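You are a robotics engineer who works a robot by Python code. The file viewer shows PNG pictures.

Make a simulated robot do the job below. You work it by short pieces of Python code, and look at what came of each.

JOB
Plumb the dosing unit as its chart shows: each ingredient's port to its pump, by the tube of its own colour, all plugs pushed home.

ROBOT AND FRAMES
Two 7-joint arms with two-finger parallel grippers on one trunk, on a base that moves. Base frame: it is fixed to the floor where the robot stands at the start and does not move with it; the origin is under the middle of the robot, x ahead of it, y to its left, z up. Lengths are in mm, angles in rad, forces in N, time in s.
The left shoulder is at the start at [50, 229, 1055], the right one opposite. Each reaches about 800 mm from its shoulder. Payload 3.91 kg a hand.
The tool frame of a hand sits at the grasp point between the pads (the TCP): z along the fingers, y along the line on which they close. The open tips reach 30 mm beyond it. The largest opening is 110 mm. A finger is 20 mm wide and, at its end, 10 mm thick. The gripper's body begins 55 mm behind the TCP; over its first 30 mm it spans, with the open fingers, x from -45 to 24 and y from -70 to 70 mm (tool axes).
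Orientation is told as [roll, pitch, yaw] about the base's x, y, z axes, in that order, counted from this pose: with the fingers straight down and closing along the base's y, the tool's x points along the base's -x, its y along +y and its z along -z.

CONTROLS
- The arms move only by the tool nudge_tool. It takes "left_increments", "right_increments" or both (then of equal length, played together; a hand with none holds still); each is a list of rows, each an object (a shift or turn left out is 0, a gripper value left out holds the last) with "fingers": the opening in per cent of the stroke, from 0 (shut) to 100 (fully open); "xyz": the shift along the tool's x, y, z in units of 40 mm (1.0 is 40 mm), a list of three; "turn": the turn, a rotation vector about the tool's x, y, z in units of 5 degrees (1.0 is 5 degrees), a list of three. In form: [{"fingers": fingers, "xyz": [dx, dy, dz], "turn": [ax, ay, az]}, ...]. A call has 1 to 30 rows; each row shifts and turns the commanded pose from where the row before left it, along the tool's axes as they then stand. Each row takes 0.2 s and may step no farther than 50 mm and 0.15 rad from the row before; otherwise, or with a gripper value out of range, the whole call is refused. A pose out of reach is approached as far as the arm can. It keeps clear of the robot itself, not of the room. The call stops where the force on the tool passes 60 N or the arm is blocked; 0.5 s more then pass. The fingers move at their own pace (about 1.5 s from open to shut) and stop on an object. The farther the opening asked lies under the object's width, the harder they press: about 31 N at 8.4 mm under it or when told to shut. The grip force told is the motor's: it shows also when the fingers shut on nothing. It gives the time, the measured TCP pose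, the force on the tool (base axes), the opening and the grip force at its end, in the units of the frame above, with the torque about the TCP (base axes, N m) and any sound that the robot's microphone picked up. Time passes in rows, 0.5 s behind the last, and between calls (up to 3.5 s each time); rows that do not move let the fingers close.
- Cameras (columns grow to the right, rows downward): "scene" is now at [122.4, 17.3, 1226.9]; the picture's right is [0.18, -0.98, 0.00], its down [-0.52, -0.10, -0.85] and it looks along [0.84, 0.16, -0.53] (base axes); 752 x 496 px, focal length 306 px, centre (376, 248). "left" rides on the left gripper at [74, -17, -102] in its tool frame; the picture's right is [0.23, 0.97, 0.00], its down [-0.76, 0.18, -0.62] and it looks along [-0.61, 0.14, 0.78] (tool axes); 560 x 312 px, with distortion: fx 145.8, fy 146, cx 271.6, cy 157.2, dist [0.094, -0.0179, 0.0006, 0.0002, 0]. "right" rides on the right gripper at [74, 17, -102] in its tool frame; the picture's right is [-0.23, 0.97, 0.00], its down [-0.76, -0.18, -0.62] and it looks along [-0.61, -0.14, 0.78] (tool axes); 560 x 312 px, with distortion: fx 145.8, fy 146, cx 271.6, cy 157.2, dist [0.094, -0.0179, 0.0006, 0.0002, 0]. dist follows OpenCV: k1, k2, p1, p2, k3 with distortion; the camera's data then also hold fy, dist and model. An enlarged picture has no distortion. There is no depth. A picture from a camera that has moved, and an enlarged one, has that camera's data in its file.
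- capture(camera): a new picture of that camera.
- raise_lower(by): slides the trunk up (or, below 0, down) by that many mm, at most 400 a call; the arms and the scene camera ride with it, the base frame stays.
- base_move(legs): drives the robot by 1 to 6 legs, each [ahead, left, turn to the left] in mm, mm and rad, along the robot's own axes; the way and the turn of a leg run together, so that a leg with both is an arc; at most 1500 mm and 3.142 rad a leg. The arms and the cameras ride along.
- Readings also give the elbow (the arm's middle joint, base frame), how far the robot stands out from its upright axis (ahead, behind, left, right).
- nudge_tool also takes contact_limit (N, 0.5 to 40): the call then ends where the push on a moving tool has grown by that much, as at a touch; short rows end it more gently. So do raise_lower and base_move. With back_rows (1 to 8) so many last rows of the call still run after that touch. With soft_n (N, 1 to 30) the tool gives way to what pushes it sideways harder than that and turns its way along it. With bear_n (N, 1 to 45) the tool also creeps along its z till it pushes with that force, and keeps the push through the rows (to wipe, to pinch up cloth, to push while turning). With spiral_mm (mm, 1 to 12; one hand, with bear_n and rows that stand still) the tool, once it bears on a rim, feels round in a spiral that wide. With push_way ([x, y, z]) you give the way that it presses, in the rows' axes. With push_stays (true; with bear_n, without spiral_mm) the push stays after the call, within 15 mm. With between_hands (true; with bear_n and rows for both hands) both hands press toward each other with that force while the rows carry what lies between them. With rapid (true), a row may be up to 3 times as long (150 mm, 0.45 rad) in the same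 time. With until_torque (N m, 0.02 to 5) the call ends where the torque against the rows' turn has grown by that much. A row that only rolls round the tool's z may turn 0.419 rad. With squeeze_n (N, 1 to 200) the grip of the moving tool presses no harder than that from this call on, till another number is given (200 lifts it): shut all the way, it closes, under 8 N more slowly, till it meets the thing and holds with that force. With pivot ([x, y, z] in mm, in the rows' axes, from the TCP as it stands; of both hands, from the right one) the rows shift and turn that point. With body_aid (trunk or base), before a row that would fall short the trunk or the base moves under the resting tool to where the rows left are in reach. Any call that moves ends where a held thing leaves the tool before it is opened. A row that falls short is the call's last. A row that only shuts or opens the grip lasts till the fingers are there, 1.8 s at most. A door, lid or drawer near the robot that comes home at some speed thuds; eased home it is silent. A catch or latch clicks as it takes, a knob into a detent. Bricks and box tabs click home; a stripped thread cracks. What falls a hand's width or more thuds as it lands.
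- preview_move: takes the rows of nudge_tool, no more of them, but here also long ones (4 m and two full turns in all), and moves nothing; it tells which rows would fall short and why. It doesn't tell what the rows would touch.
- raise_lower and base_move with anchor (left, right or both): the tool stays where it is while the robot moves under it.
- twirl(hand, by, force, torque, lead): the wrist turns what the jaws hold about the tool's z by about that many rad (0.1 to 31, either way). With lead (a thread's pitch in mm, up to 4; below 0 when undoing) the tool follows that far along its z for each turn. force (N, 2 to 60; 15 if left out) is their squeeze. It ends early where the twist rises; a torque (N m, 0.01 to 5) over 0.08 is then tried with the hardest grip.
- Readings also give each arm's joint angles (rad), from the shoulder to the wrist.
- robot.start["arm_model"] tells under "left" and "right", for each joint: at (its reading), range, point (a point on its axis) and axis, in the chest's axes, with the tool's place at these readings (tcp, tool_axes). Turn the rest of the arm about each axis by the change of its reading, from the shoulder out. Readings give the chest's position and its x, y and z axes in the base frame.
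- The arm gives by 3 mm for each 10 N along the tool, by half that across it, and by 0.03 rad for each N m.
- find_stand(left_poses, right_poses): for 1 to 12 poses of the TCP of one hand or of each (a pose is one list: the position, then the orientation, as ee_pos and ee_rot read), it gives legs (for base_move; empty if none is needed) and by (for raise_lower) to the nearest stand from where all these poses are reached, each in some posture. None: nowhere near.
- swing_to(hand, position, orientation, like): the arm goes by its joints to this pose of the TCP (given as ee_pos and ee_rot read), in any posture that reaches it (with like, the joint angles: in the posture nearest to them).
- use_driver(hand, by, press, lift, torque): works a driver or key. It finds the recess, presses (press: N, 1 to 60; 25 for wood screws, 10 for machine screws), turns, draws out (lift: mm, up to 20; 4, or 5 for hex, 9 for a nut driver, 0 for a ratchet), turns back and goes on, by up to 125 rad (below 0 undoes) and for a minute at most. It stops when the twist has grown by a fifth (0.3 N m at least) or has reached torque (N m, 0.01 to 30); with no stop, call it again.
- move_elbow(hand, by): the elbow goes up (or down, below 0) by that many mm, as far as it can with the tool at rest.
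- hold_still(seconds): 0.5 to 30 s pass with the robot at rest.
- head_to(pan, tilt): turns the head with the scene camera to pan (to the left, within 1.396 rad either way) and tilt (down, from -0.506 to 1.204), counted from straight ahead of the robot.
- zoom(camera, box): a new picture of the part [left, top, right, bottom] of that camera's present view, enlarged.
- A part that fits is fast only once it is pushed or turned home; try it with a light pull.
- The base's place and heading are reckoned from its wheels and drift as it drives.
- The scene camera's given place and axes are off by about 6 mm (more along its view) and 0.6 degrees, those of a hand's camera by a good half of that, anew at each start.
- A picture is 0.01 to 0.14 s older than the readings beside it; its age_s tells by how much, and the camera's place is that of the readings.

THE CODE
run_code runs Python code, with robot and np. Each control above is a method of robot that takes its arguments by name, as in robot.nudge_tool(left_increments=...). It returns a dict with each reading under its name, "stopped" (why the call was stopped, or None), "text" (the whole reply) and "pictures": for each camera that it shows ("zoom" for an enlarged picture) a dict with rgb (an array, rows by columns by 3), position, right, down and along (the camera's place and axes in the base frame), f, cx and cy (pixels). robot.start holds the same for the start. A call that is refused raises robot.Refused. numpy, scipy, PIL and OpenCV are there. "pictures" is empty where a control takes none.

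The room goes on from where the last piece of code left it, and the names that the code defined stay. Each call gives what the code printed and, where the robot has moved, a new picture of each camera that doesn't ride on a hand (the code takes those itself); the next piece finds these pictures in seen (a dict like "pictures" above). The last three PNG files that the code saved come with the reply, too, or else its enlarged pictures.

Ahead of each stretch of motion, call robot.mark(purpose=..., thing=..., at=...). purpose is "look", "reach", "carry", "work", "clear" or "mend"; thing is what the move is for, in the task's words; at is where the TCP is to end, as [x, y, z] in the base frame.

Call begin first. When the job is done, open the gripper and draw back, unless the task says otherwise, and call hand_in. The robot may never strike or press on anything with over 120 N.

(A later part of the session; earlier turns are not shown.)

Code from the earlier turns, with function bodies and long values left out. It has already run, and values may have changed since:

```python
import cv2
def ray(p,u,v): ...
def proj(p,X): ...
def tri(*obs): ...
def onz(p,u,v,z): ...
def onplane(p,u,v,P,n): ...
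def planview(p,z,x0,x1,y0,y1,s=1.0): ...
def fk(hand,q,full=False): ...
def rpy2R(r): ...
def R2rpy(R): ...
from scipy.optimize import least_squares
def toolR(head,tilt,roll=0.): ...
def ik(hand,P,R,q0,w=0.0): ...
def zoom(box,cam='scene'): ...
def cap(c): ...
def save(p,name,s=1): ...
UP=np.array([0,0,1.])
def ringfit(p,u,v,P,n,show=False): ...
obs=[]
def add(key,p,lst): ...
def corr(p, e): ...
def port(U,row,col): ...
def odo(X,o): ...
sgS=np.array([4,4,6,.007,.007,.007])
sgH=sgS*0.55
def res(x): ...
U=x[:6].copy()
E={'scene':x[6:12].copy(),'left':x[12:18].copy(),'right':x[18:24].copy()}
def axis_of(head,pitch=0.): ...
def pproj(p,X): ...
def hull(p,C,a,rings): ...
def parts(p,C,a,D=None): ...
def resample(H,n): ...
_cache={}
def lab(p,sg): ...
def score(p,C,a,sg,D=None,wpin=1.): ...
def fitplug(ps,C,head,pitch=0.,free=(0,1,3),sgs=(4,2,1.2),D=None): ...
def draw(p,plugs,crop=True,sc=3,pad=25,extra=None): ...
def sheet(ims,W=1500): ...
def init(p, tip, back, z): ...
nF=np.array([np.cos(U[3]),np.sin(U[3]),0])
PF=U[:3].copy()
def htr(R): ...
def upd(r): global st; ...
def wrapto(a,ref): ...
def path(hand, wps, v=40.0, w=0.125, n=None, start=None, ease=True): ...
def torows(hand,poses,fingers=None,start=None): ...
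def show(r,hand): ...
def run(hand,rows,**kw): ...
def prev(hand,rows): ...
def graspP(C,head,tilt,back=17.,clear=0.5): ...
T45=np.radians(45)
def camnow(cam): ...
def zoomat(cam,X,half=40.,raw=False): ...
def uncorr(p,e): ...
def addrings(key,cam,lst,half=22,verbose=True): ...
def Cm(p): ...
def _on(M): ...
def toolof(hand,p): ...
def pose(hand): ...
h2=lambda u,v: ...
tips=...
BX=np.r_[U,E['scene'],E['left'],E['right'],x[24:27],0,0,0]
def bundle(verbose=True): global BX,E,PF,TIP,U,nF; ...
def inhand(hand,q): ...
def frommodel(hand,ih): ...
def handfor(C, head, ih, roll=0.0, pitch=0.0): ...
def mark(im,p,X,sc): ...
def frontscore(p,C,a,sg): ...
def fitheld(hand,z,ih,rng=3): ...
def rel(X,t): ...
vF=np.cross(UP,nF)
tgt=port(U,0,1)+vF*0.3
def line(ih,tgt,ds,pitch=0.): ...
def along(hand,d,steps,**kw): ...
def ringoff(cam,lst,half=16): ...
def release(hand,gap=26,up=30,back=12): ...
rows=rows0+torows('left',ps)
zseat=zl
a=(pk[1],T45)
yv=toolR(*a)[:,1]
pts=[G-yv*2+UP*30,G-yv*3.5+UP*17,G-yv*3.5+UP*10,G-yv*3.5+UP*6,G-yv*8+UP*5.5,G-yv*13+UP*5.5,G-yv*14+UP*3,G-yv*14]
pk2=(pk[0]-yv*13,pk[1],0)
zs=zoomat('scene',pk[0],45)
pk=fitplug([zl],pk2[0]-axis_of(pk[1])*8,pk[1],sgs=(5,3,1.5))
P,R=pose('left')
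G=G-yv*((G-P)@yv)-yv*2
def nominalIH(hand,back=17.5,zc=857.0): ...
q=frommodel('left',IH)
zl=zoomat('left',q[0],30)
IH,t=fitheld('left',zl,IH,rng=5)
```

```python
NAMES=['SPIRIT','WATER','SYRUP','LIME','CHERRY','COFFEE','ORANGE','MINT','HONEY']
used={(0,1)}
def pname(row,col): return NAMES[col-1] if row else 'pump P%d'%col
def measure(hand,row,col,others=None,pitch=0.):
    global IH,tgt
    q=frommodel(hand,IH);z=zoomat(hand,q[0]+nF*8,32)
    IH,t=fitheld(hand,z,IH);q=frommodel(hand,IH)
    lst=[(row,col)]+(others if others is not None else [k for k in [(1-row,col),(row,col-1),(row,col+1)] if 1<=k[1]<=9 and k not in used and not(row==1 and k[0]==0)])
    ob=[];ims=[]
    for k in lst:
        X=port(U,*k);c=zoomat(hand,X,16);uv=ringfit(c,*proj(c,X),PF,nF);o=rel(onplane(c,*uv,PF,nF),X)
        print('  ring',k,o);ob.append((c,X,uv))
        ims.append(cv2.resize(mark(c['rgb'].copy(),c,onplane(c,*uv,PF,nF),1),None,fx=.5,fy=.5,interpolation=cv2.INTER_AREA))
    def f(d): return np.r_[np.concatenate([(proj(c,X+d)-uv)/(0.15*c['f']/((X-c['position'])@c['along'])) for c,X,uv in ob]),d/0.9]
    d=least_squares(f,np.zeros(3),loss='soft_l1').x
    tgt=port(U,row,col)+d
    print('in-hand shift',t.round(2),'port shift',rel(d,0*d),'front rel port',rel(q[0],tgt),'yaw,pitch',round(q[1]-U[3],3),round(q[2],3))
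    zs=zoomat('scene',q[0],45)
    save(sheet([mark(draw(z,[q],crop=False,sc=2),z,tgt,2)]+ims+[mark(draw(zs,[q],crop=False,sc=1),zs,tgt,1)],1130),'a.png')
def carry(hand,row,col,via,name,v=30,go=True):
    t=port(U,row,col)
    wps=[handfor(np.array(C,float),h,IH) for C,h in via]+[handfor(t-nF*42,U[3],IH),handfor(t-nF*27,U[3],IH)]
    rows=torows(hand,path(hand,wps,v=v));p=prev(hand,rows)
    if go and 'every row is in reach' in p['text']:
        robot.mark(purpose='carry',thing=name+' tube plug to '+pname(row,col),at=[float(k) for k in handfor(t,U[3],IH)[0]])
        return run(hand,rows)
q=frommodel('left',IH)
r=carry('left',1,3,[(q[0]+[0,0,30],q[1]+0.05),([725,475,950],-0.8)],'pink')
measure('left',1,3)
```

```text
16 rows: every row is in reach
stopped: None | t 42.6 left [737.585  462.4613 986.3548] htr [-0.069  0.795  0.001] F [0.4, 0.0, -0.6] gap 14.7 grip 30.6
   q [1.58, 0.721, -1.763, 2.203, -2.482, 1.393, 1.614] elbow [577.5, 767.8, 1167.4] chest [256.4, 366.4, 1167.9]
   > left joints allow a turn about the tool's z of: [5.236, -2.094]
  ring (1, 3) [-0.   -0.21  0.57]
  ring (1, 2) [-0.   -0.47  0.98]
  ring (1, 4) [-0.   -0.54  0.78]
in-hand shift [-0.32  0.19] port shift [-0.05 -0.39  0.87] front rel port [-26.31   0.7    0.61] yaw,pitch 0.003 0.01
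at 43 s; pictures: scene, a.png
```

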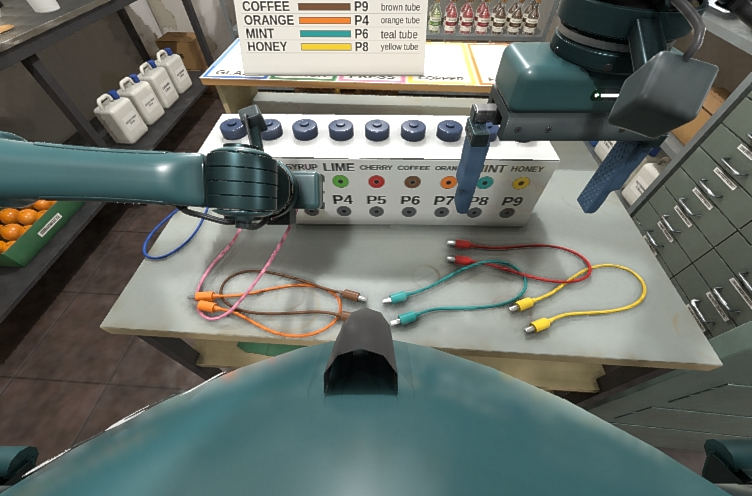

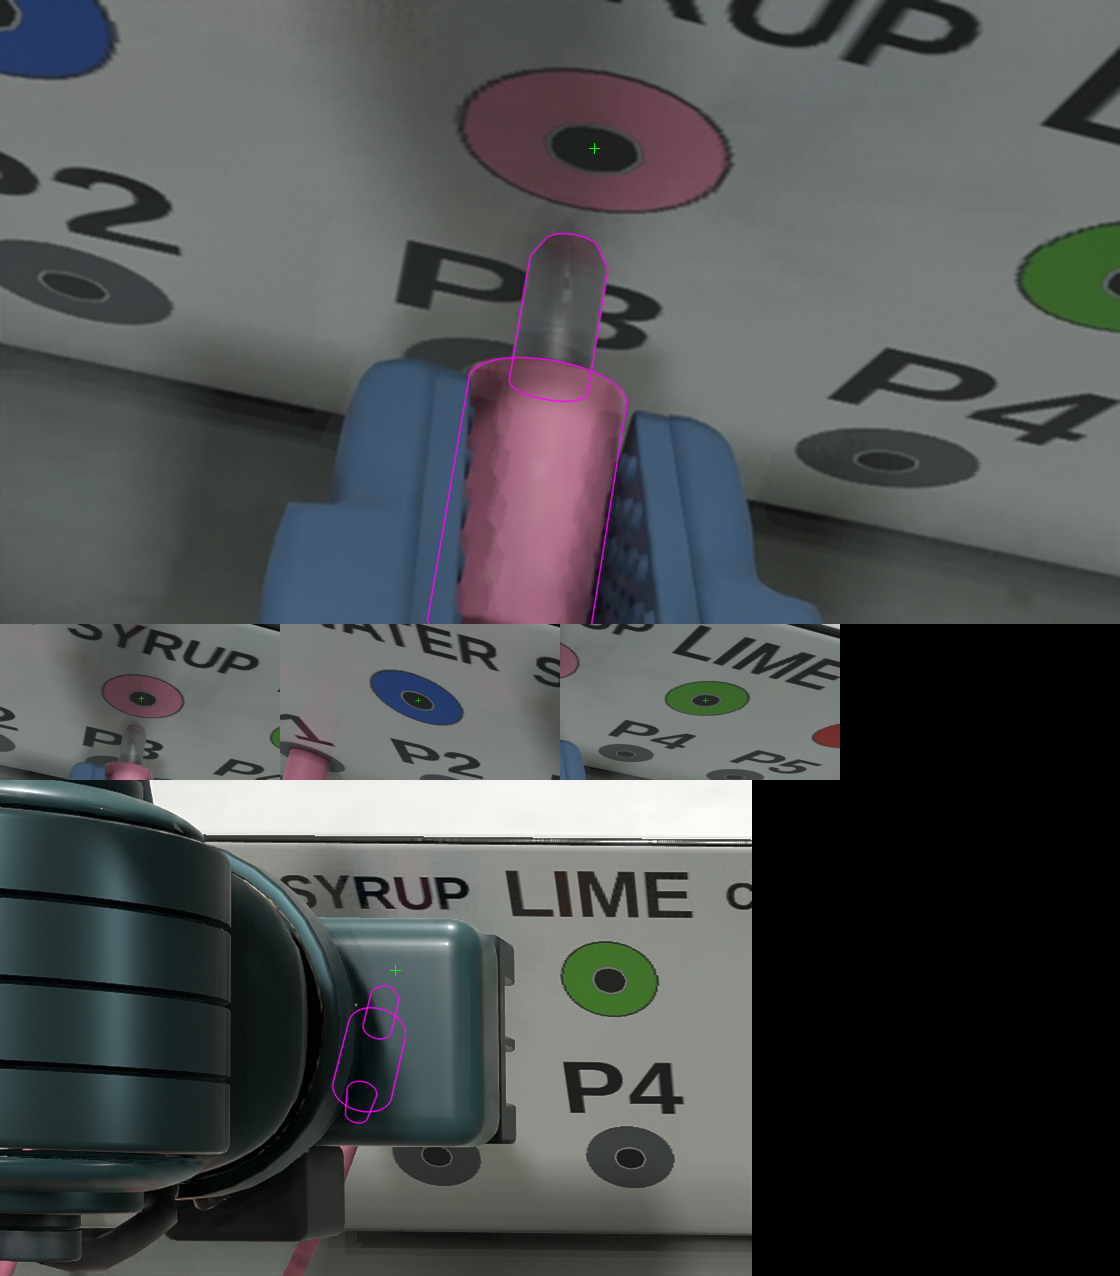

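```python
def insert(hand,row,col,name,push=9.0,pitch=0.):
    robot.mark(purpose='work',thing=name+' tube plug into '+pname(row,col),at=[float(k) for k in handfor(tgt,U[3],IH)[0]])
    d0=rel(frommodel(hand,IH)[0],tgt)[0]
    r=run(hand,torows(hand,line(IH,tgt,[d for d in [-23,-19.5,-17,-14.5,-12,-9,-6] if d>d0+1],pitch)),contact_limit=7)
    d=rel(frommodel(hand,IH)[0],tgt);print('  front rel port',d)
    if d[0]<-10.5: print('NOT IN');return False
    P,R=pose(hand);tot=push-d[0]
    r=along(hand,nF,list(np.linspace(0,tot,6)[1:]),contact_limit=26)
    d=rel(frommodel(hand,IH)[0],tgt);F=np.array(r[hand+'_wrist_force'])@nF;print('  front rel port',d,'push',round(F,1))
    if 'snap' not in r['text']: print('NO SNAP');return False
    b=-F*0.46+3.5
    r=along(hand,nF,[-b*.4,-b*.75,-b,-b,-b])
    d=rel(frommodel(hand,IH)[0],tgt);F=np.array(r[hand+'_wrist_force'])@nF;print('  front rel port',d,'pull',round(F,1))
    used.add((row,col));return True
ok=insert('left',1,3,'pink')
q=frommodel('left',IH);zl=zoomat('left',q[0],32)
zs=zoom([130,200,400,350]);save(sheet([draw(zl,[q],crop=False,sc=1),zs['rgb']]),'a.png')
```

```text
stopped: None | t 44.4 left [755.0609 460.3935 984.5332] htr [-0.067  0.775  0.001] F [-3.5, 2.5, 0.4] gap 14.7 grip 31.1
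   q [1.58, 0.702, -1.749, 2.128, -2.443, 1.358, 1.566] elbow [578.2, 762.8, 1167.6] chest [256.2, 366.7, 1168.0]
   > left joints allow a turn about the tool's z of: [5.061, -2.094]
  front rel port [-9.17  0.   -1.84]
stopped: None | t 46.0 left [763.6902 460.0825 985.6082] htr [-0.07   0.759  0.005] F [-23.7, 6.6, 2.1] gap 14.7 grip 31.4
   q [1.58, 0.691, -1.738, 2.079, -2.41, 1.335, 1.527] elbow [576.2, 762.5, 1168.2] chest [253.2, 365.6, 1167.9]
   > left joints allow a turn about the tool's z of: [5.061, -2.094]
   > heard: snap
  front rel port [-0.88  0.29 -1.24] push -24.1
stopped: None | t 47.1 left [763.3027 459.8958 985.5671] htr [-0.067  0.78  -0.001] F [5.1, -0.2, -0.9] gap 14.7 grip 30.8
   q [1.571, 0.7, -1.738, 2.103, -2.447, 1.346, 1.55] elbow [578.1, 763.8, 1164.1] chest [257.1, 365.4, 1167.9]
   > left joints allow a turn about the tool's z of: [5.061, -2.094]
  front rel port [-0.8   0.04 -0.64] pull 5.1
at 47 s; pictures: scene, a.png
```

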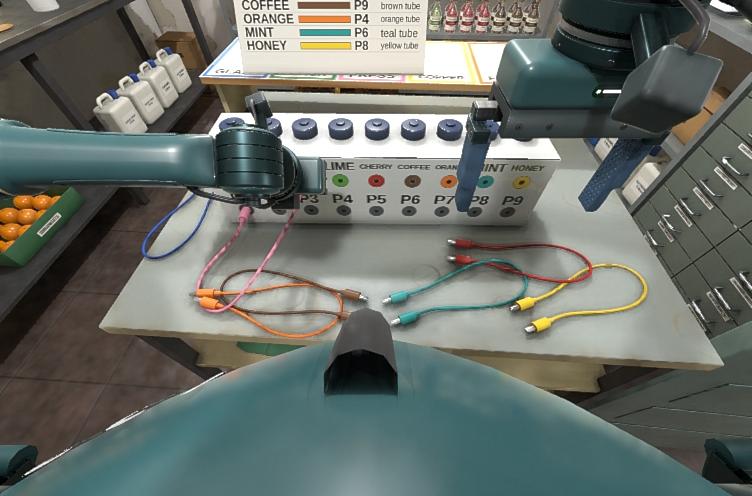

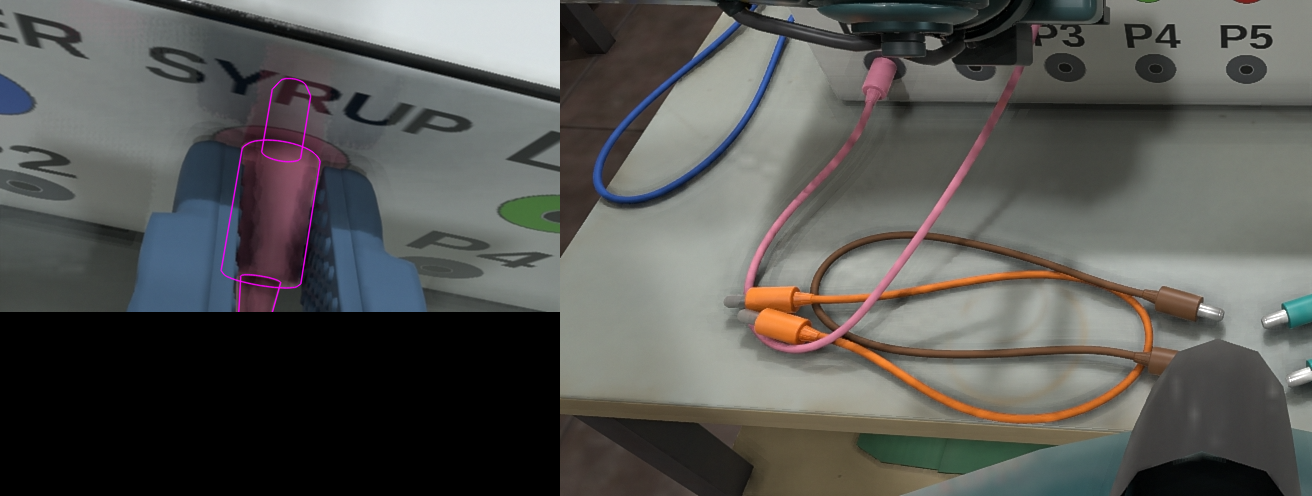

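```python
ZP=857.0
def findplug(X,head,cam='scene',half=45,free=(0,1,3)):
    X=np.array([X[0],X[1],X[2] if len(X)>2 else ZP],float);z=zoomat(cam,X,half)
    best=None
    for dx in (-3,0,3):
        for dy in (-3,0,3):
            for dh in (-.15,0,.15):
                s_=score(z,X+[dx,dy,0],axis_of(head+dh),5)
                if best is None or s_>best[0]: best=(s_,X+[dx,dy,0],head+dh)
    q=fitplug([z],best[1],best[2],sgs=(5,2.5,1.3),free=free);return q,z
pk,z=findplug([611,319],1.86);print(pk)
G=graspP(pk[0],pk[1],T45)
def dual(wl,wr,fl=None,fr=None,v=40,pre_l=[],pre_r=[],go=True):
    n=max(len(path('left',wl,v=v)),len(path('right',wr,v=v)))
    Lr=pre_l+torows('left',path('left',wl,v=v,n=n),fl);Rr=pre_r+torows('right',path('right',wr,v=v,n=n),fr)
    p=robot.preview_move(left_increments=Lr[:30],right_increments=Rr[:30]);print(len(Lr),p['text'])
    if go and 'every row is in reach' in p['text']:
        for i in range(0,len(Lr),30):
            r=upd(robot.nudge_tool(left_increments=Lr[i:i+30],right_increments=Rr[i:i+30]))
            if r['stopped']: break
        show(r,'left');show(r,'right');return r
rows0,w0=release('left')
r=run('left',rows0)
robot.mark(purpose='reach',thing='teal tube, first plug',at=[float(t) for t in G])
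r=dual([w0,(np.array([760,580,1095.]),(-0.1,T45)),(np.array([975,735,1090.]),(-0.25,T45))],[(G+[0,-30,130],(pk[1]+0.25,0.65)),(G+[0,0,45],(pk[1],T45))],fr={0:26})
Lf=cap('left');save(Lf,'b.png',2)
pk,z=findplug(pk[0],pk[1],'right');print(pk);save(draw(z,[pk],crop=False,sc=2),'a.png')
```

```text
(array([609.6522, 318.1442, 857.    ]), np.float64(1.8957982075344488), np.float64(0.0))
stopped: None | t 48.1 left [762.9515 460.8146 985.187 ] htr [-0.07   0.78  -0.002] F [0.9, -0.3, 0.3] gap 28.8 grip 0.1
   q [1.569, 0.7, -1.738, 2.105, -2.449, 1.346, 1.55] elbow [578.1, 763.8, 1164.1] chest [256.5, 365.4, 1169.8]
   > left joints allow a turn about the tool's z of: [5.061, -2.094]
14 every row is in reach
stopped: None | t 51.4 left [ 972.1148  733.2394 1089.3407] htr [-0.259  0.779 -0.   ] F [-0.8, 0.0, 0.9] gap 28.8 grip 0.0
   q [1.642, 0.859, -1.524, 0.983, -1.515, 0.904, -0.103] elbow [545.2, 799.5, 1194.1] chest [256.1, 365.0, 1175.7]
   > left joints allow a turn about the tool's z of: [2.793, -3.142]
   > right joints allow a turn about the tool's z of: [4.887, -1.92]
stopped: None | t 51.4 right [618.4928 290.2827 921.6691] htr [ 1.901  0.787 -0.002] F [0.3, 0.2, 0.9] gap 28.5 grip 0.1
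   q [1.189, 0.799, -1.484, 1.895, -1.203, 1.012, -1.086] elbow [496.2, -84.8, 1093.9] chest [256.1, 365.0, 1175.7]
   > left joints allow a turn about the tool's z of: [2.793, -3.142]
   > right joints allow a turn about the tool's z of: [4.887, -1.92]
(array([609.6379, 318.7558, 857.    ]), np.float64(1.7724791278818075), np.float64(0.0))
at 51 s; pictures: scene, b.png, a.png
```

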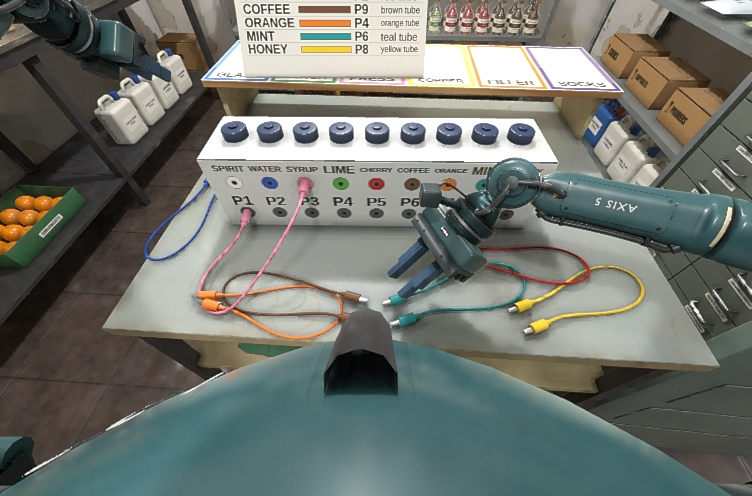

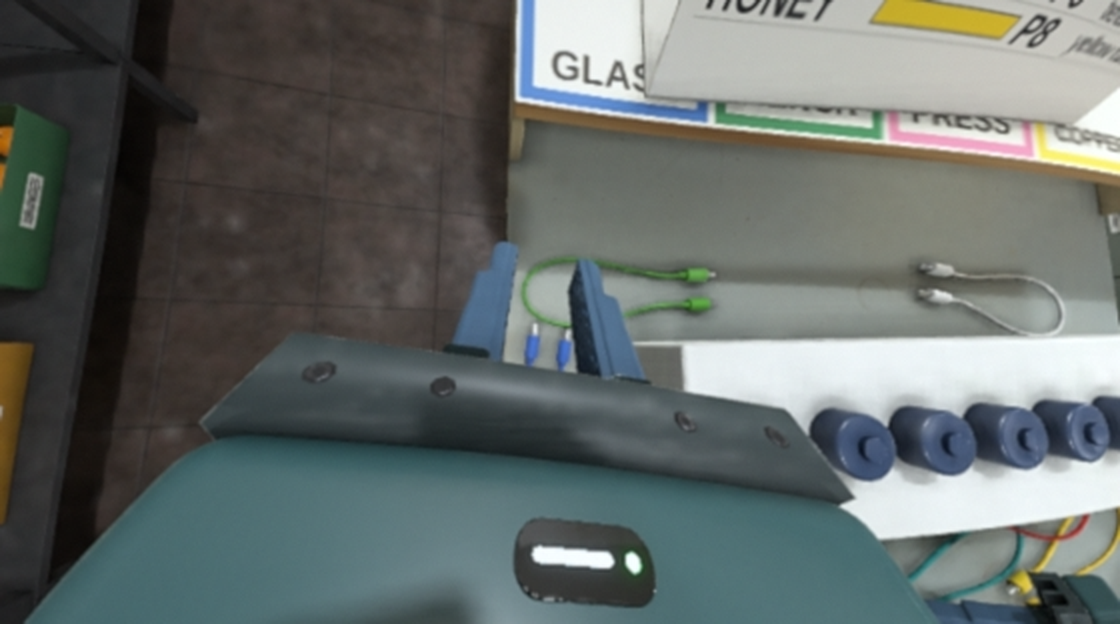

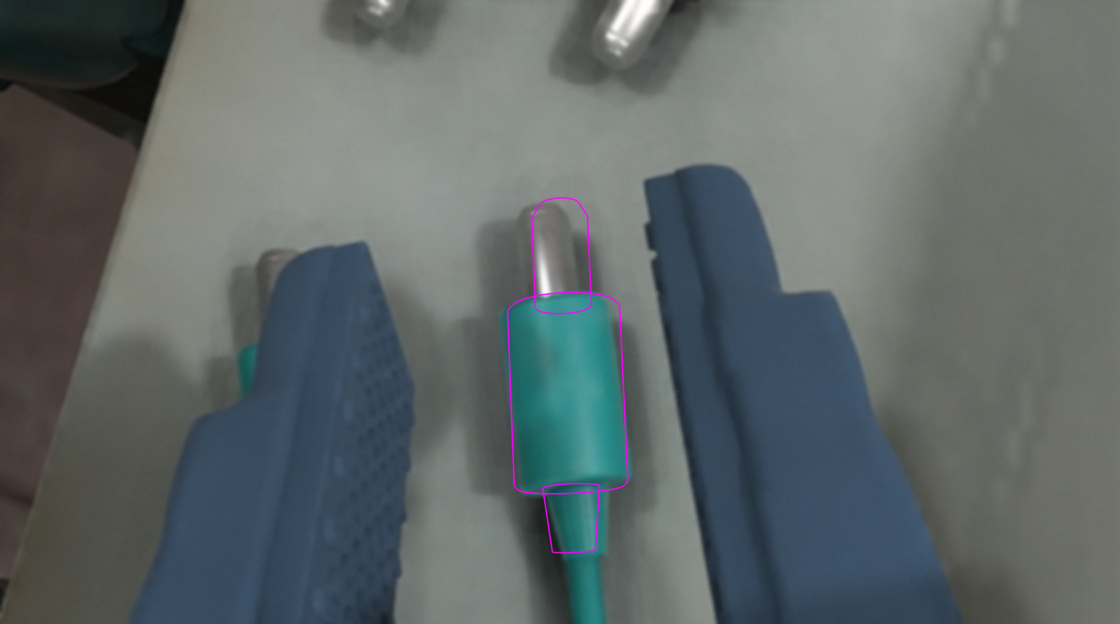

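```python
def chroma(p,sg):
    k=(id(p['rgb']),sg,'c')
    if k not in _cache:
        if len(_cache)>40:_cache.clear()
        f=cv2.GaussianBlur(p['rgb'].astype(np.float32),(0,0),0.7)+6;s_=f.sum(2,keepdims=True)
        l=np.concatenate([f/s_*250,np.log(s_)*LW],2).astype(np.float32)
        _cache[k]=(cv2.GaussianBlur(l,(0,0),sg),p['rgb'])
    return _cache[k][0]
LW=5.
def score(p,C,a,sg,D=None,wpin=0.35):
    H=parts(p,C,a,D);tot=0
    for j,(n,w,im) in enumerate(((90,1.,chroma(p,sg)),(44,wpin,lab(p,sg)),(30,.7,chroma(p,sg)))):
        Q,N=resample(H[j],n)
        pts=np.stack([Q+N*sg,Q-N*sg]).astype(np.float32)
        V=cv2.remap(im,pts[...,0],pts[...,1],cv2.INTER_LINEAR,borderMode=cv2.BORDER_REPLICATE)
        tot+=w*np.sum(np.sqrt(np.linalg.norm(V[0]-V[1],axis=1)+1))
    return tot
pk,z=findplug([609.6,318.1],1.896,'right');print(pk);ims=[draw(z,[pk],sc=2)]
cL=corr(Lf,E['left']);BK={}
for n,tip,back in [('green_far',(717,274),(680,276)),('green_near',(716,303),(680,305)),('white_far',(917,266),(957,272)),('white_near',(917,293),(957,298)),('blue_out',(534,322),(530,366)),('blue_in',(567,329),(562,371))]:
    C,h=init(cL,h2(*tip),h2(*back),ZP);LW=40. if 'white' in n else 5.;_cache.clear()
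    BK[n],z=findplug(C,h,'left');print(n,BK[n]);ims.append(draw(z,[BK[n]],sc=2))
LW=5.;_cache.clear()
save(sheet(ims),'a.png')
im=planview(cL,852,850,1250,-250,850,1.2);save(im,'b.png')
```

```text
(array([608.2618, 318.3227, 857.    ]), np.float64(1.8613055710756172), np.float64(0.0))
green_far (array([1021.4882,  473.489 ,  857.    ]), np.float64(-1.6305492659182967), np.float64(0.0))
green_near (array([982.165 , 475.6225, 857.    ]), np.float64(-1.6172193035132356), np.float64(0.0))
white_far (array([1007.4377,  136.3221,  857.    ]), np.float64(1.2873150245043685), np.float64(0.0))
white_near (array([969.8705, 147.2845, 857.    ]), np.float64(1.288757068194501), np.float64(0.0))
blue_out (array([961.0356, 709.3606, 857.    ]), np.float64(-0.23099768863148268), np.float64(0.0))
blue_in (array([951.2428, 670.3147, 857.    ]), np.float64(-0.26598996481592624), np.float64(0.0))
at 51 s; pictures: a.png, b.png
```

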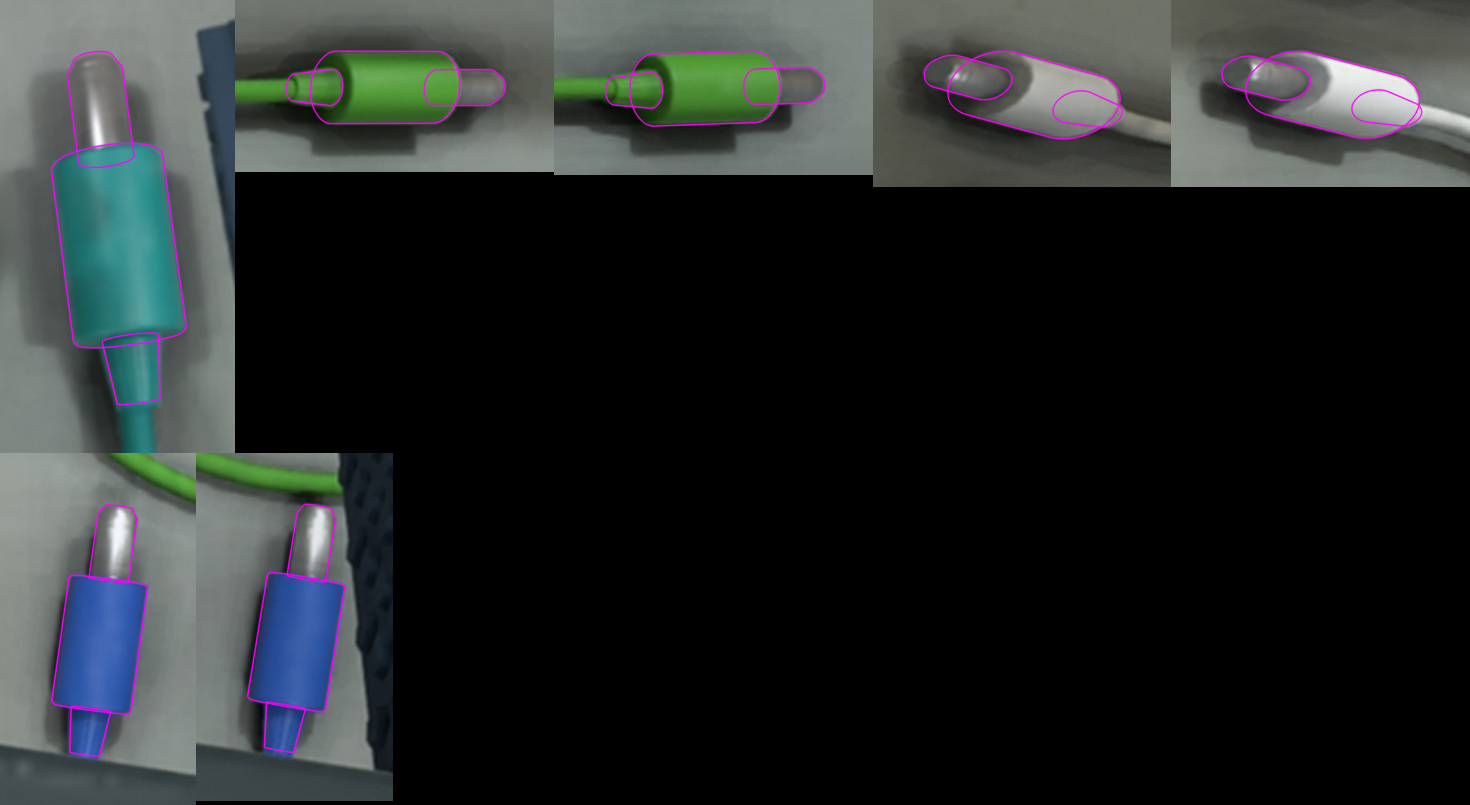

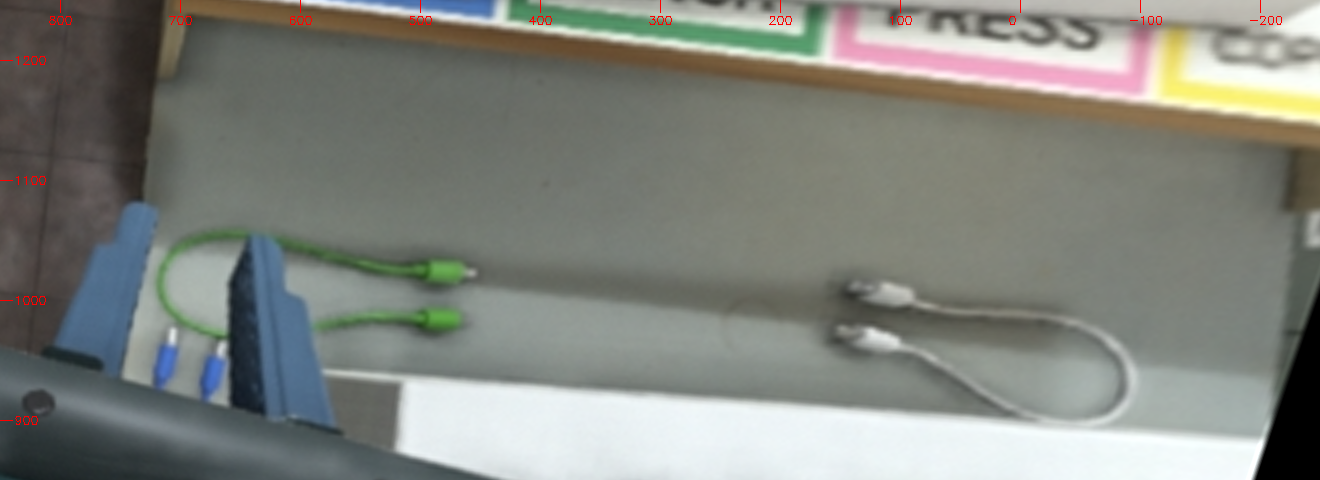

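```python
c=camnow('right')
vis=[(r_,c_) for r_ in (0,1) for c_ in range(1,10) if (r_,c_) not in used and 30<proj(c,port(U,r_,c_))[0]<530 and 15<proj(c,port(U,r_,c_))[1]<160]
print(vis);im=c['rgb'].copy()
for k in vis: mark(im,c,port(U,*k),1)
save(im,'b.png',2)
```

```text
[(0, 4), (0, 5), (1, 5), (1, 7)]
at 51 s; pictures: b.png
```

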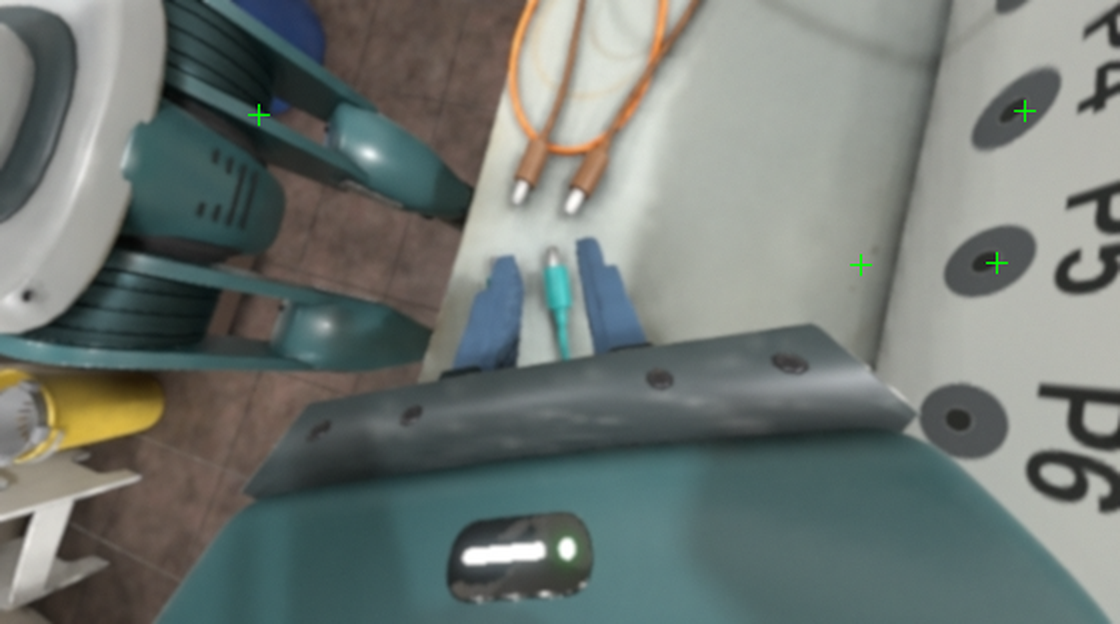

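```python
ims=addrings('R2','right',[(0,4),(0,5),(0,6)],half=16)
pk,z=findplug(pk[0],pk[1],'right');zr=zoomat('right',[609.6522,318.1442,857.],45,raw=True)
tips+=[('right',zr,28.5,1,-1,*h2(365,241)),('right',zr,28.5,-1,-1,*h2(414,392)),('right',zr,28.5,1,1,*h2(644,180))]
import inspect
_nu=[.6,.6,.6,.001,.001,.001]
def bundle(verbose=True):
    global U,E,BX,nF,PF,TIP,vF
    keys=sorted({o[0] for o in obs});sg_nu=np.array([[.3,.3,.3,.0005,.0005,.0005] if k[0]=='S' else _nu for k in keys])
    def res(x,rep=False):
        U=x[:6];Ex={'S':x[6:12],'L':x[12:18],'R':x[18:24]};o=x[24:27];d=x[27:30];nu=x[30:].reshape(-1,6);out=[]
        for key,p,row,col,u,v in obs:
            X=port(U,row,col)
            if key=='S0': X=odo(X,o)
            c=corr(p,Ex[key[0]]+nu[keys.index(key)]);dist=(X-c['position'])@c['along']
            out+=list((pproj(c,X[None])[0]-[u,v])/np.hypot(0.4,0.1*p['f']/dist))
        n1=len(out)
        for cam,p,gap,sx,sy,u,v in tips:
            P,R=toolof(cam,p);X=P+R@[sx*(10+d[0]),sy*(gap/2+d[1]),30+d[2]]
            out+=list((pproj(corr(p,Ex[cam[0].upper()]),X[None])[0]-[u,v])/(0.25*p['f']/150))
        if rep: print('rings rms',np.sqrt(np.mean(np.square(out[:n1]))),'tips',np.round(out[n1:],1))
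        return np.r_[out,Ex['S']/sgS,Ex['L']/sgH,Ex['R']/sgH,o/[8,8,.01],d/[.4,.5,.7],(nu/sg_nu).ravel()]
    s=least_squares(res,np.r_[BX[:30],np.zeros(6*len(keys))],x_scale='jac',max_nfev=15)
    BX=s.x;U=BX[:6].copy();E={'scene':BX[6:12].copy(),'left':BX[12:18].copy(),'right':BX[18:24].copy()};TIP=BX[27:30]
    nF=np.array([np.cos(U[3]),np.sin(U[3]),0]);PF=U[:3].copy();vF=np.cross(UP,nF)
    if verbose:
        res(BX,True);print('U',U,'+-',np.sqrt(np.diag(np.linalg.inv(s.jac.T@s.jac)))[:6]);print(E,'tip',TIP)
        for k,n in zip(keys,BX[30:].reshape(-1,6)): print('  ',k,n[:3].round(2),(n[3:]*1000).round(2))
bundle()
pk,z=findplug(pk[0],pk[1],'right');print(pk);qs,zs=findplug(pk[0],pk[1],'scene');print(qs)
print(fitplug([z,zs],*pk,free=(0,1,2,3,4),sgs=(3,1.5)))
save(sheet([draw(z,[pk],sc=2),draw(zs,[pk],sc=2)]+ims),'a.png')
```

```text
R2 0 4 off [ 0.17  2.34 -3.67]
R2 0 5 off [ 0.09  1.3  -3.45]
R2 0 6 off [ 0.02  0.26 -3.26]
rings rms 0.30924882544403115 tips [ 0.5 -0.6  0.4 -2.   0.1  0.2 -0.1 -0.3 -0.3  0.1 -1.4  1.7 -0.6 -0.3 -0.2  1.  -0.4 -0.3  0.7  0.4 -0.1 -0.3  0.3 -0.4 -0.2 -0.3]
U [784.5812 332.1264 891.2557  -0.0726  63.1134  73.1945] +- [0.4027 0.3525 0.6204 0.0013 0.0951 0.1552]
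{'scene': array([ 3.1481,  1.2066, -3.3333, -0.0017,  0.0012,  0.0027]), 'left': array([-0.2306,  0.4933,  2.4745,  0.    , -0.0006,  0.0026]), 'right': array([-2.2594,  2.2025,  2.8365, -0.0043, -0.0022,  0.003 ])} tip [-0.1202  0.8227 -1.2469]
   L1 [ 0.27 -0.14 -0.08] [0.2  0.09 0.07]
   L2 [0.8  0.5  0.36] [-0.24  0.74 -0.43]
   L3 [0.   0.48 0.17] [-0.46 -0.5   1.26]
   R1 [-0.23  0.41  0.24] [-0.41 -0.44 -0.05]
   R2 [ 1.07  0.26 -0.65] [-0.02  0.71  0.3 ]
   S0 [-0.    0.01  0.  ] [-0.02 -0.01 -0.  ]
   S1 [ 0.02 -0.   -0.01] [0.01 0.02 0.02]
(array([608.27  , 318.4883, 857.    ]), np.float64(1.8629935177457426), np.float64(0.0))
(array([609.7415, 318.4524, 857.    ]), np.float64(1.859830257370605), np.float64(0.0))
(array([608.6198, 318.2467, 858.3723]), np.float64(1.8622286189743573), np.float64(-0.03854463804996554))
at 51 s; pictures: a.png
```

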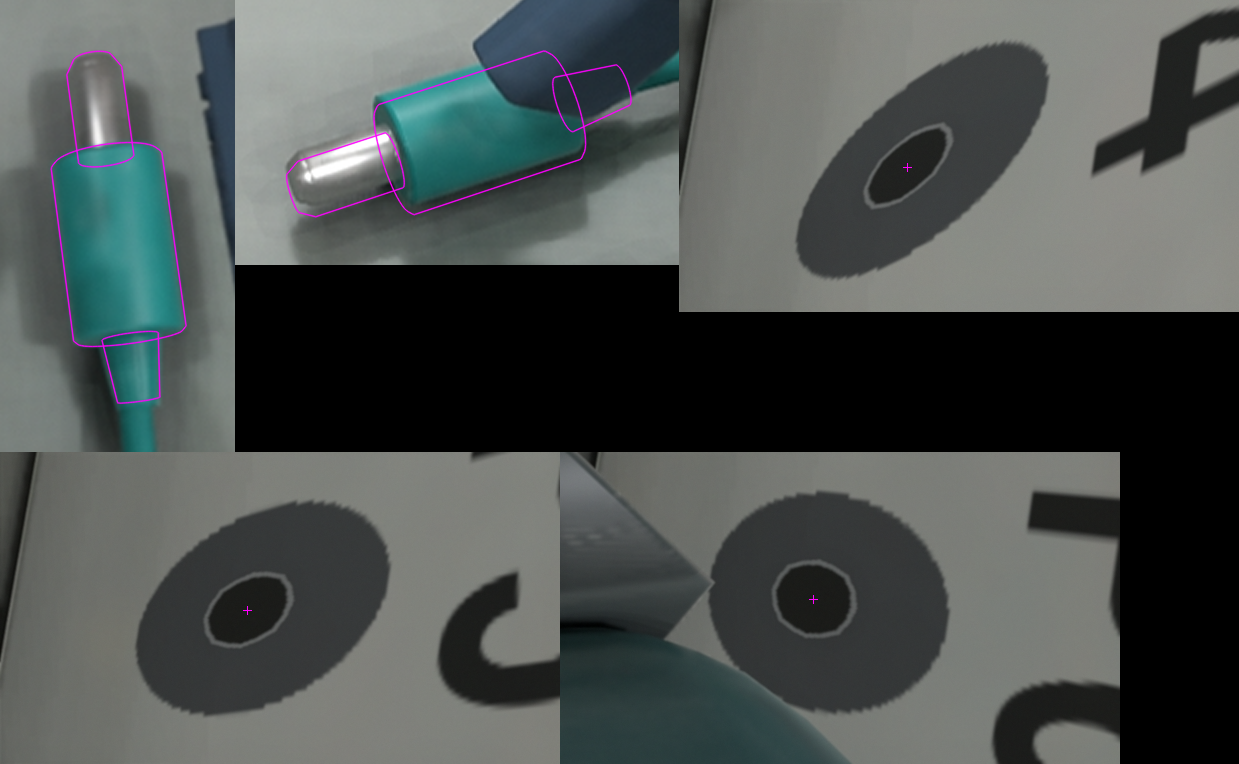

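```python
def descend(hand,pk,tilt=T45,back=17.5,off=np.zeros(3),fingers=None,clear=-1.5,lim=3):
    a=(pk[1],tilt);G=graspP(pk[0],pk[1],tilt,back=back,clear=clear)+off
    ps=path(hand,[(G+[0,0,22],a),(G+[0,0,5],a)],v=12,ease=False)
    ps+=path(hand,[(G,a)],v=1.3,start=ps[-1],ease=False)
    r=run(hand,torows(hand,ps,fingers),contact_limit=lim)
    P,R=pose(hand);K=P+R@[-10,0,30];print('  corner',K.round(1),'plug front rel corner (along, side)',((pk[0]-K)@axis_of(htr(R)[0])).round(1),((pk[0]-K)@R[:,1]).round(1))
    return K[2]
def shut(hand,dz=7.2):
    global IH
    r=run(hand,[dict(fingers=0)])
    P,R=pose(hand);IH=nominalIH(hand,zc=(P+R@[-10,0,30])[2]+dz);q=frommodel(hand,IH)
    z=zoomat(hand,q[0],30);IH,t=fitheld(hand,z,IH,rng=5);print('  shift',t.round(2),IH)
    q=frommodel(hand,IH);zs=zoomat('scene',q[0],45)
    save(sheet([draw(z,[q],crop=False,sc=1),draw(zs,[q],crop=False,sc=1)]),'a.png');return q
kz=descend('right',pk)
if kz<852: q=shut('right')
```

```text
stopped: None | t 54.1 right [617.9631 286.7087 878.3042] htr [ 1.863  0.786 -0.004] F [-0.2, 0.2, 0.4] gap 28.5 grip 0.0
   q [1.105, 0.798, -1.515, 1.857, -1.26, 0.937, -1.129] elbow [488.4, -85.5, 1074.4] chest [256.2, 365.0, 1175.7]
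   > right joints allow a turn about the tool's z of: [4.887, -1.92]
  corner [614.  300.3 850. ] plug front rel corner (along, side) 19.1 -0.2
stopped: None | t 54.9 right [616.1984 287.5622 879.6269] htr [ 1.856  0.787 -0.004] F [0.0, -0.1, -0.3] gap 14.1 grip 31.4
   q [1.103, 0.801, -1.515, 1.862, -1.264, 0.93, -1.119] elbow [488.3, -85.6, 1072.1] chest [256.2, 365.0, 1175.7]
   > right joints allow a turn about the tool's z of: [4.887, -1.92]
  shift [ 0.8  -0.11] (array([ 8.0189, -0.0823, 37.8778]), array([0.706 , 0.    , 0.7082]))
at 55 s; pictures: scene, a.png
```

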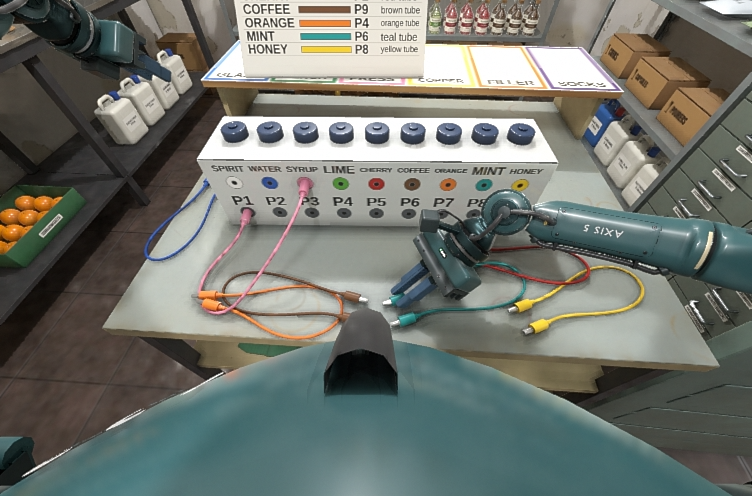

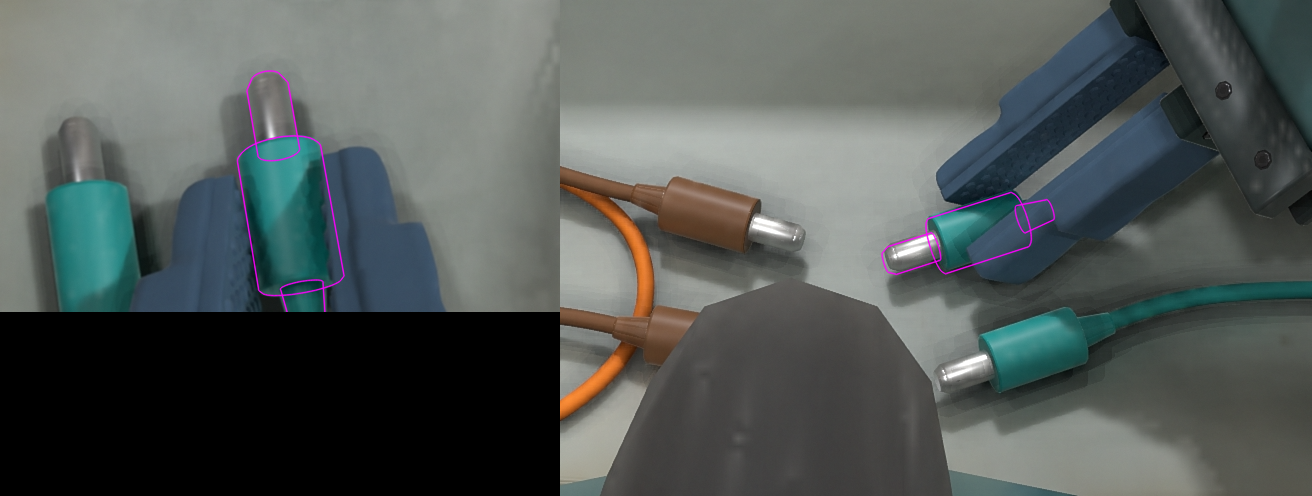

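```python
IH=(IH[0]-0.5*np.array([0.707,0,-0.707]),IH[1])
q=frommodel('right',IH)
r=carry('right',0,6,[(q[0]+[3,0,32],q[1]-0.08),([680,305,905],0.85)],'teal')
measure('right',0,6)
```

```text
19 rows: every row is in reach
stopped: None | t 59.2 right [721.6502 271.4967 911.7585] htr [-0.069  0.785 -0.006] F [-0.4, 0.0, 0.1] gap 14.2 grip 30.5
   q [1.091, 0.515, -1.504, 2.042, -2.805, 1.566, 1.508] elbow [534.2, -13.5, 1045.4] chest [255.8, 364.5, 1173.5]
   > right joints allow a turn about the tool's z of: [1.571, -5.411]
  ring (0, 6) [-0.    0.84 -1.8 ]
  ring (1, 6) [-0.    0.79 -0.9 ]
  ring (0, 5) [-0.    1.66 -1.63]
  ring (0, 7) [-0.    0.79 -1.59]
in-hand shift [ 0.05 -0.21] port shift [-0.69  0.84 -0.38] front rel port [-25.18  -2.47  -0.74] yaw,pitch 0.004 -0.002
at 59 s; pictures: scene, a.png
```

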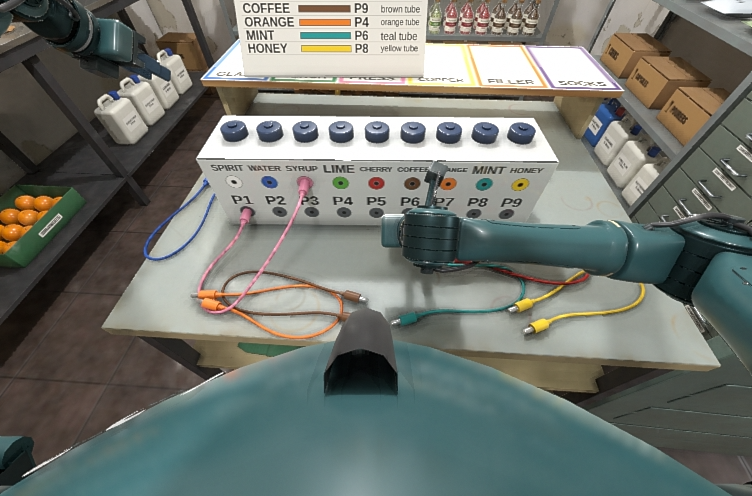

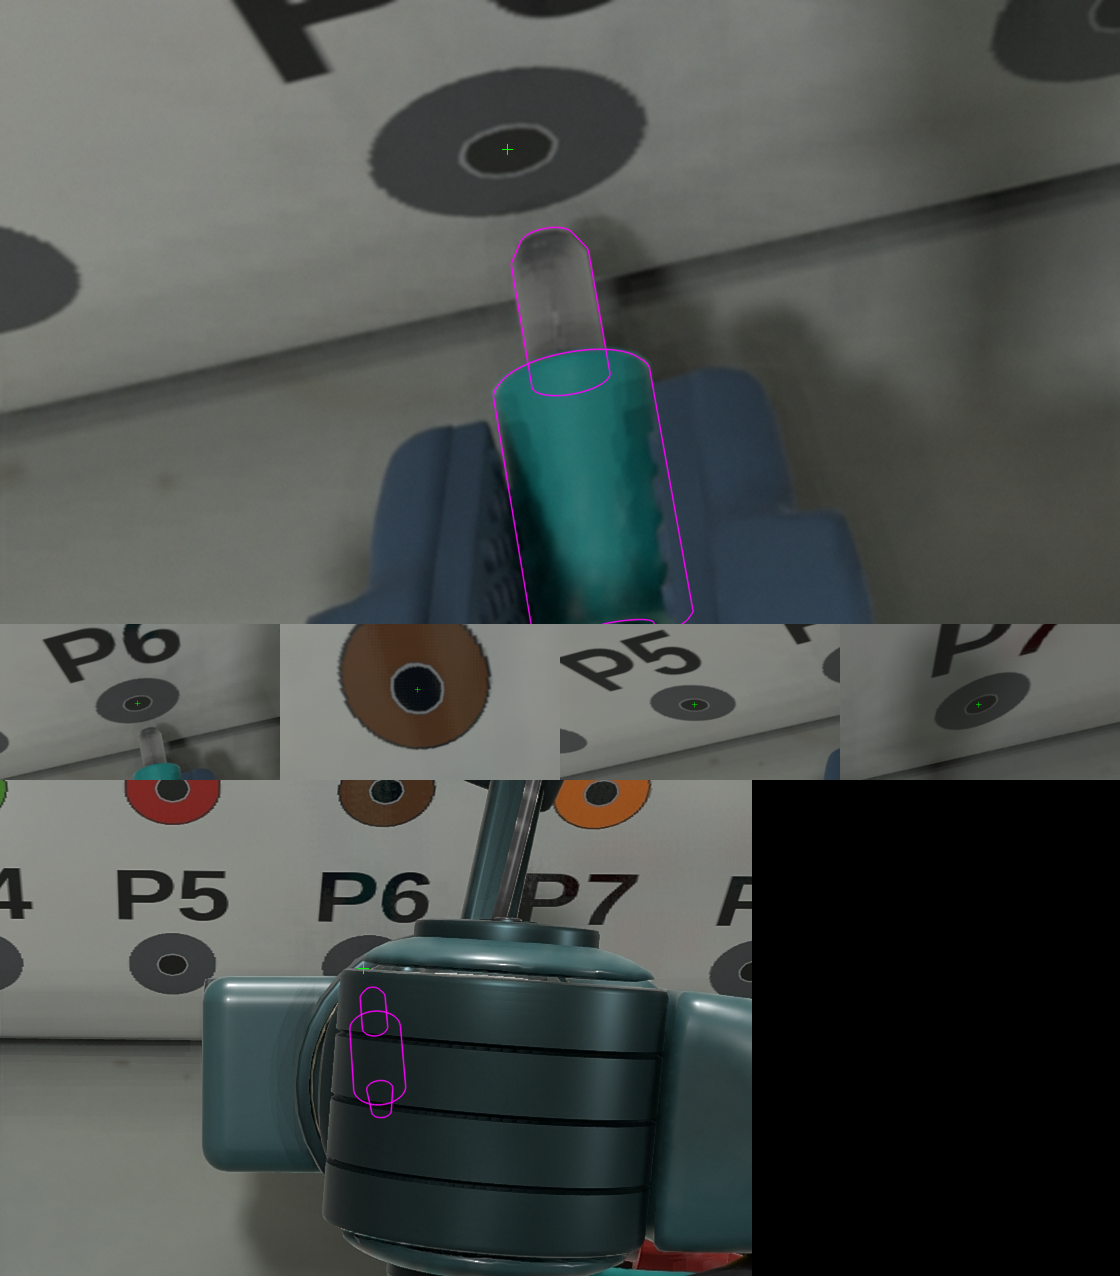

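```python
ok=insert('right',0,6,'teal')
q=frommodel('right',IH);zl=zoomat('right',q[0],32)
save(draw(zl,[q],crop=False,sc=1),'a.png');save(cap('right'),'b.png',2)
```

```text
stopped: None | t 60.9 right [739.2262 270.5334 913.7047] htr [-0.079  0.782  0.   ] F [-4.6, -1.7, 1.7] gap 14.1 grip 31.3
   q [1.1, 0.497, -1.484, 1.976, -2.786, 1.529, 1.485] elbow [537.9, -10.1, 1051.0] chest [255.3, 364.4, 1173.6]
   > right joints allow a turn about the tool's z of: [1.571, -5.411]
  front rel port [-7.63 -2.36  1.12]
stopped: None | t 62.3 right [747.0043 273.2713 913.9838] htr [-0.077  0.764 -0.005] F [-23.3, -4.2, 1.7] gap 14.1 grip 30.8
   q [1.11, 0.487, -1.471, 1.937, -2.751, 1.51, 1.457] elbow [541.0, -5.1, 1051.2] chest [254.5, 364.3, 1174.4]
   > right joints allow a turn about the tool's z of: [1.571, -5.411]
   > heard: snap
  front rel port [-0.49  0.9   0.79] push -22.9
stopped: None | t 63.5 right [746.1231 271.8672 913.6207] htr [-0.083  0.784 -0.001] F [3.4, -2.7, -0.9] gap 14.1 grip 30.8
   q [1.1, 0.489, -1.477, 1.953, -2.786, 1.52, 1.475] elbow [542.8, -6.2, 1045.6] chest [258.3, 364.5, 1174.2]
   > right joints allow a turn about the tool's z of: [1.571, -5.411]
  front rel port [-0.81 -0.68  1.1 ] pull 3.6
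at 64 s; pictures: scene, a.png, b.png
```

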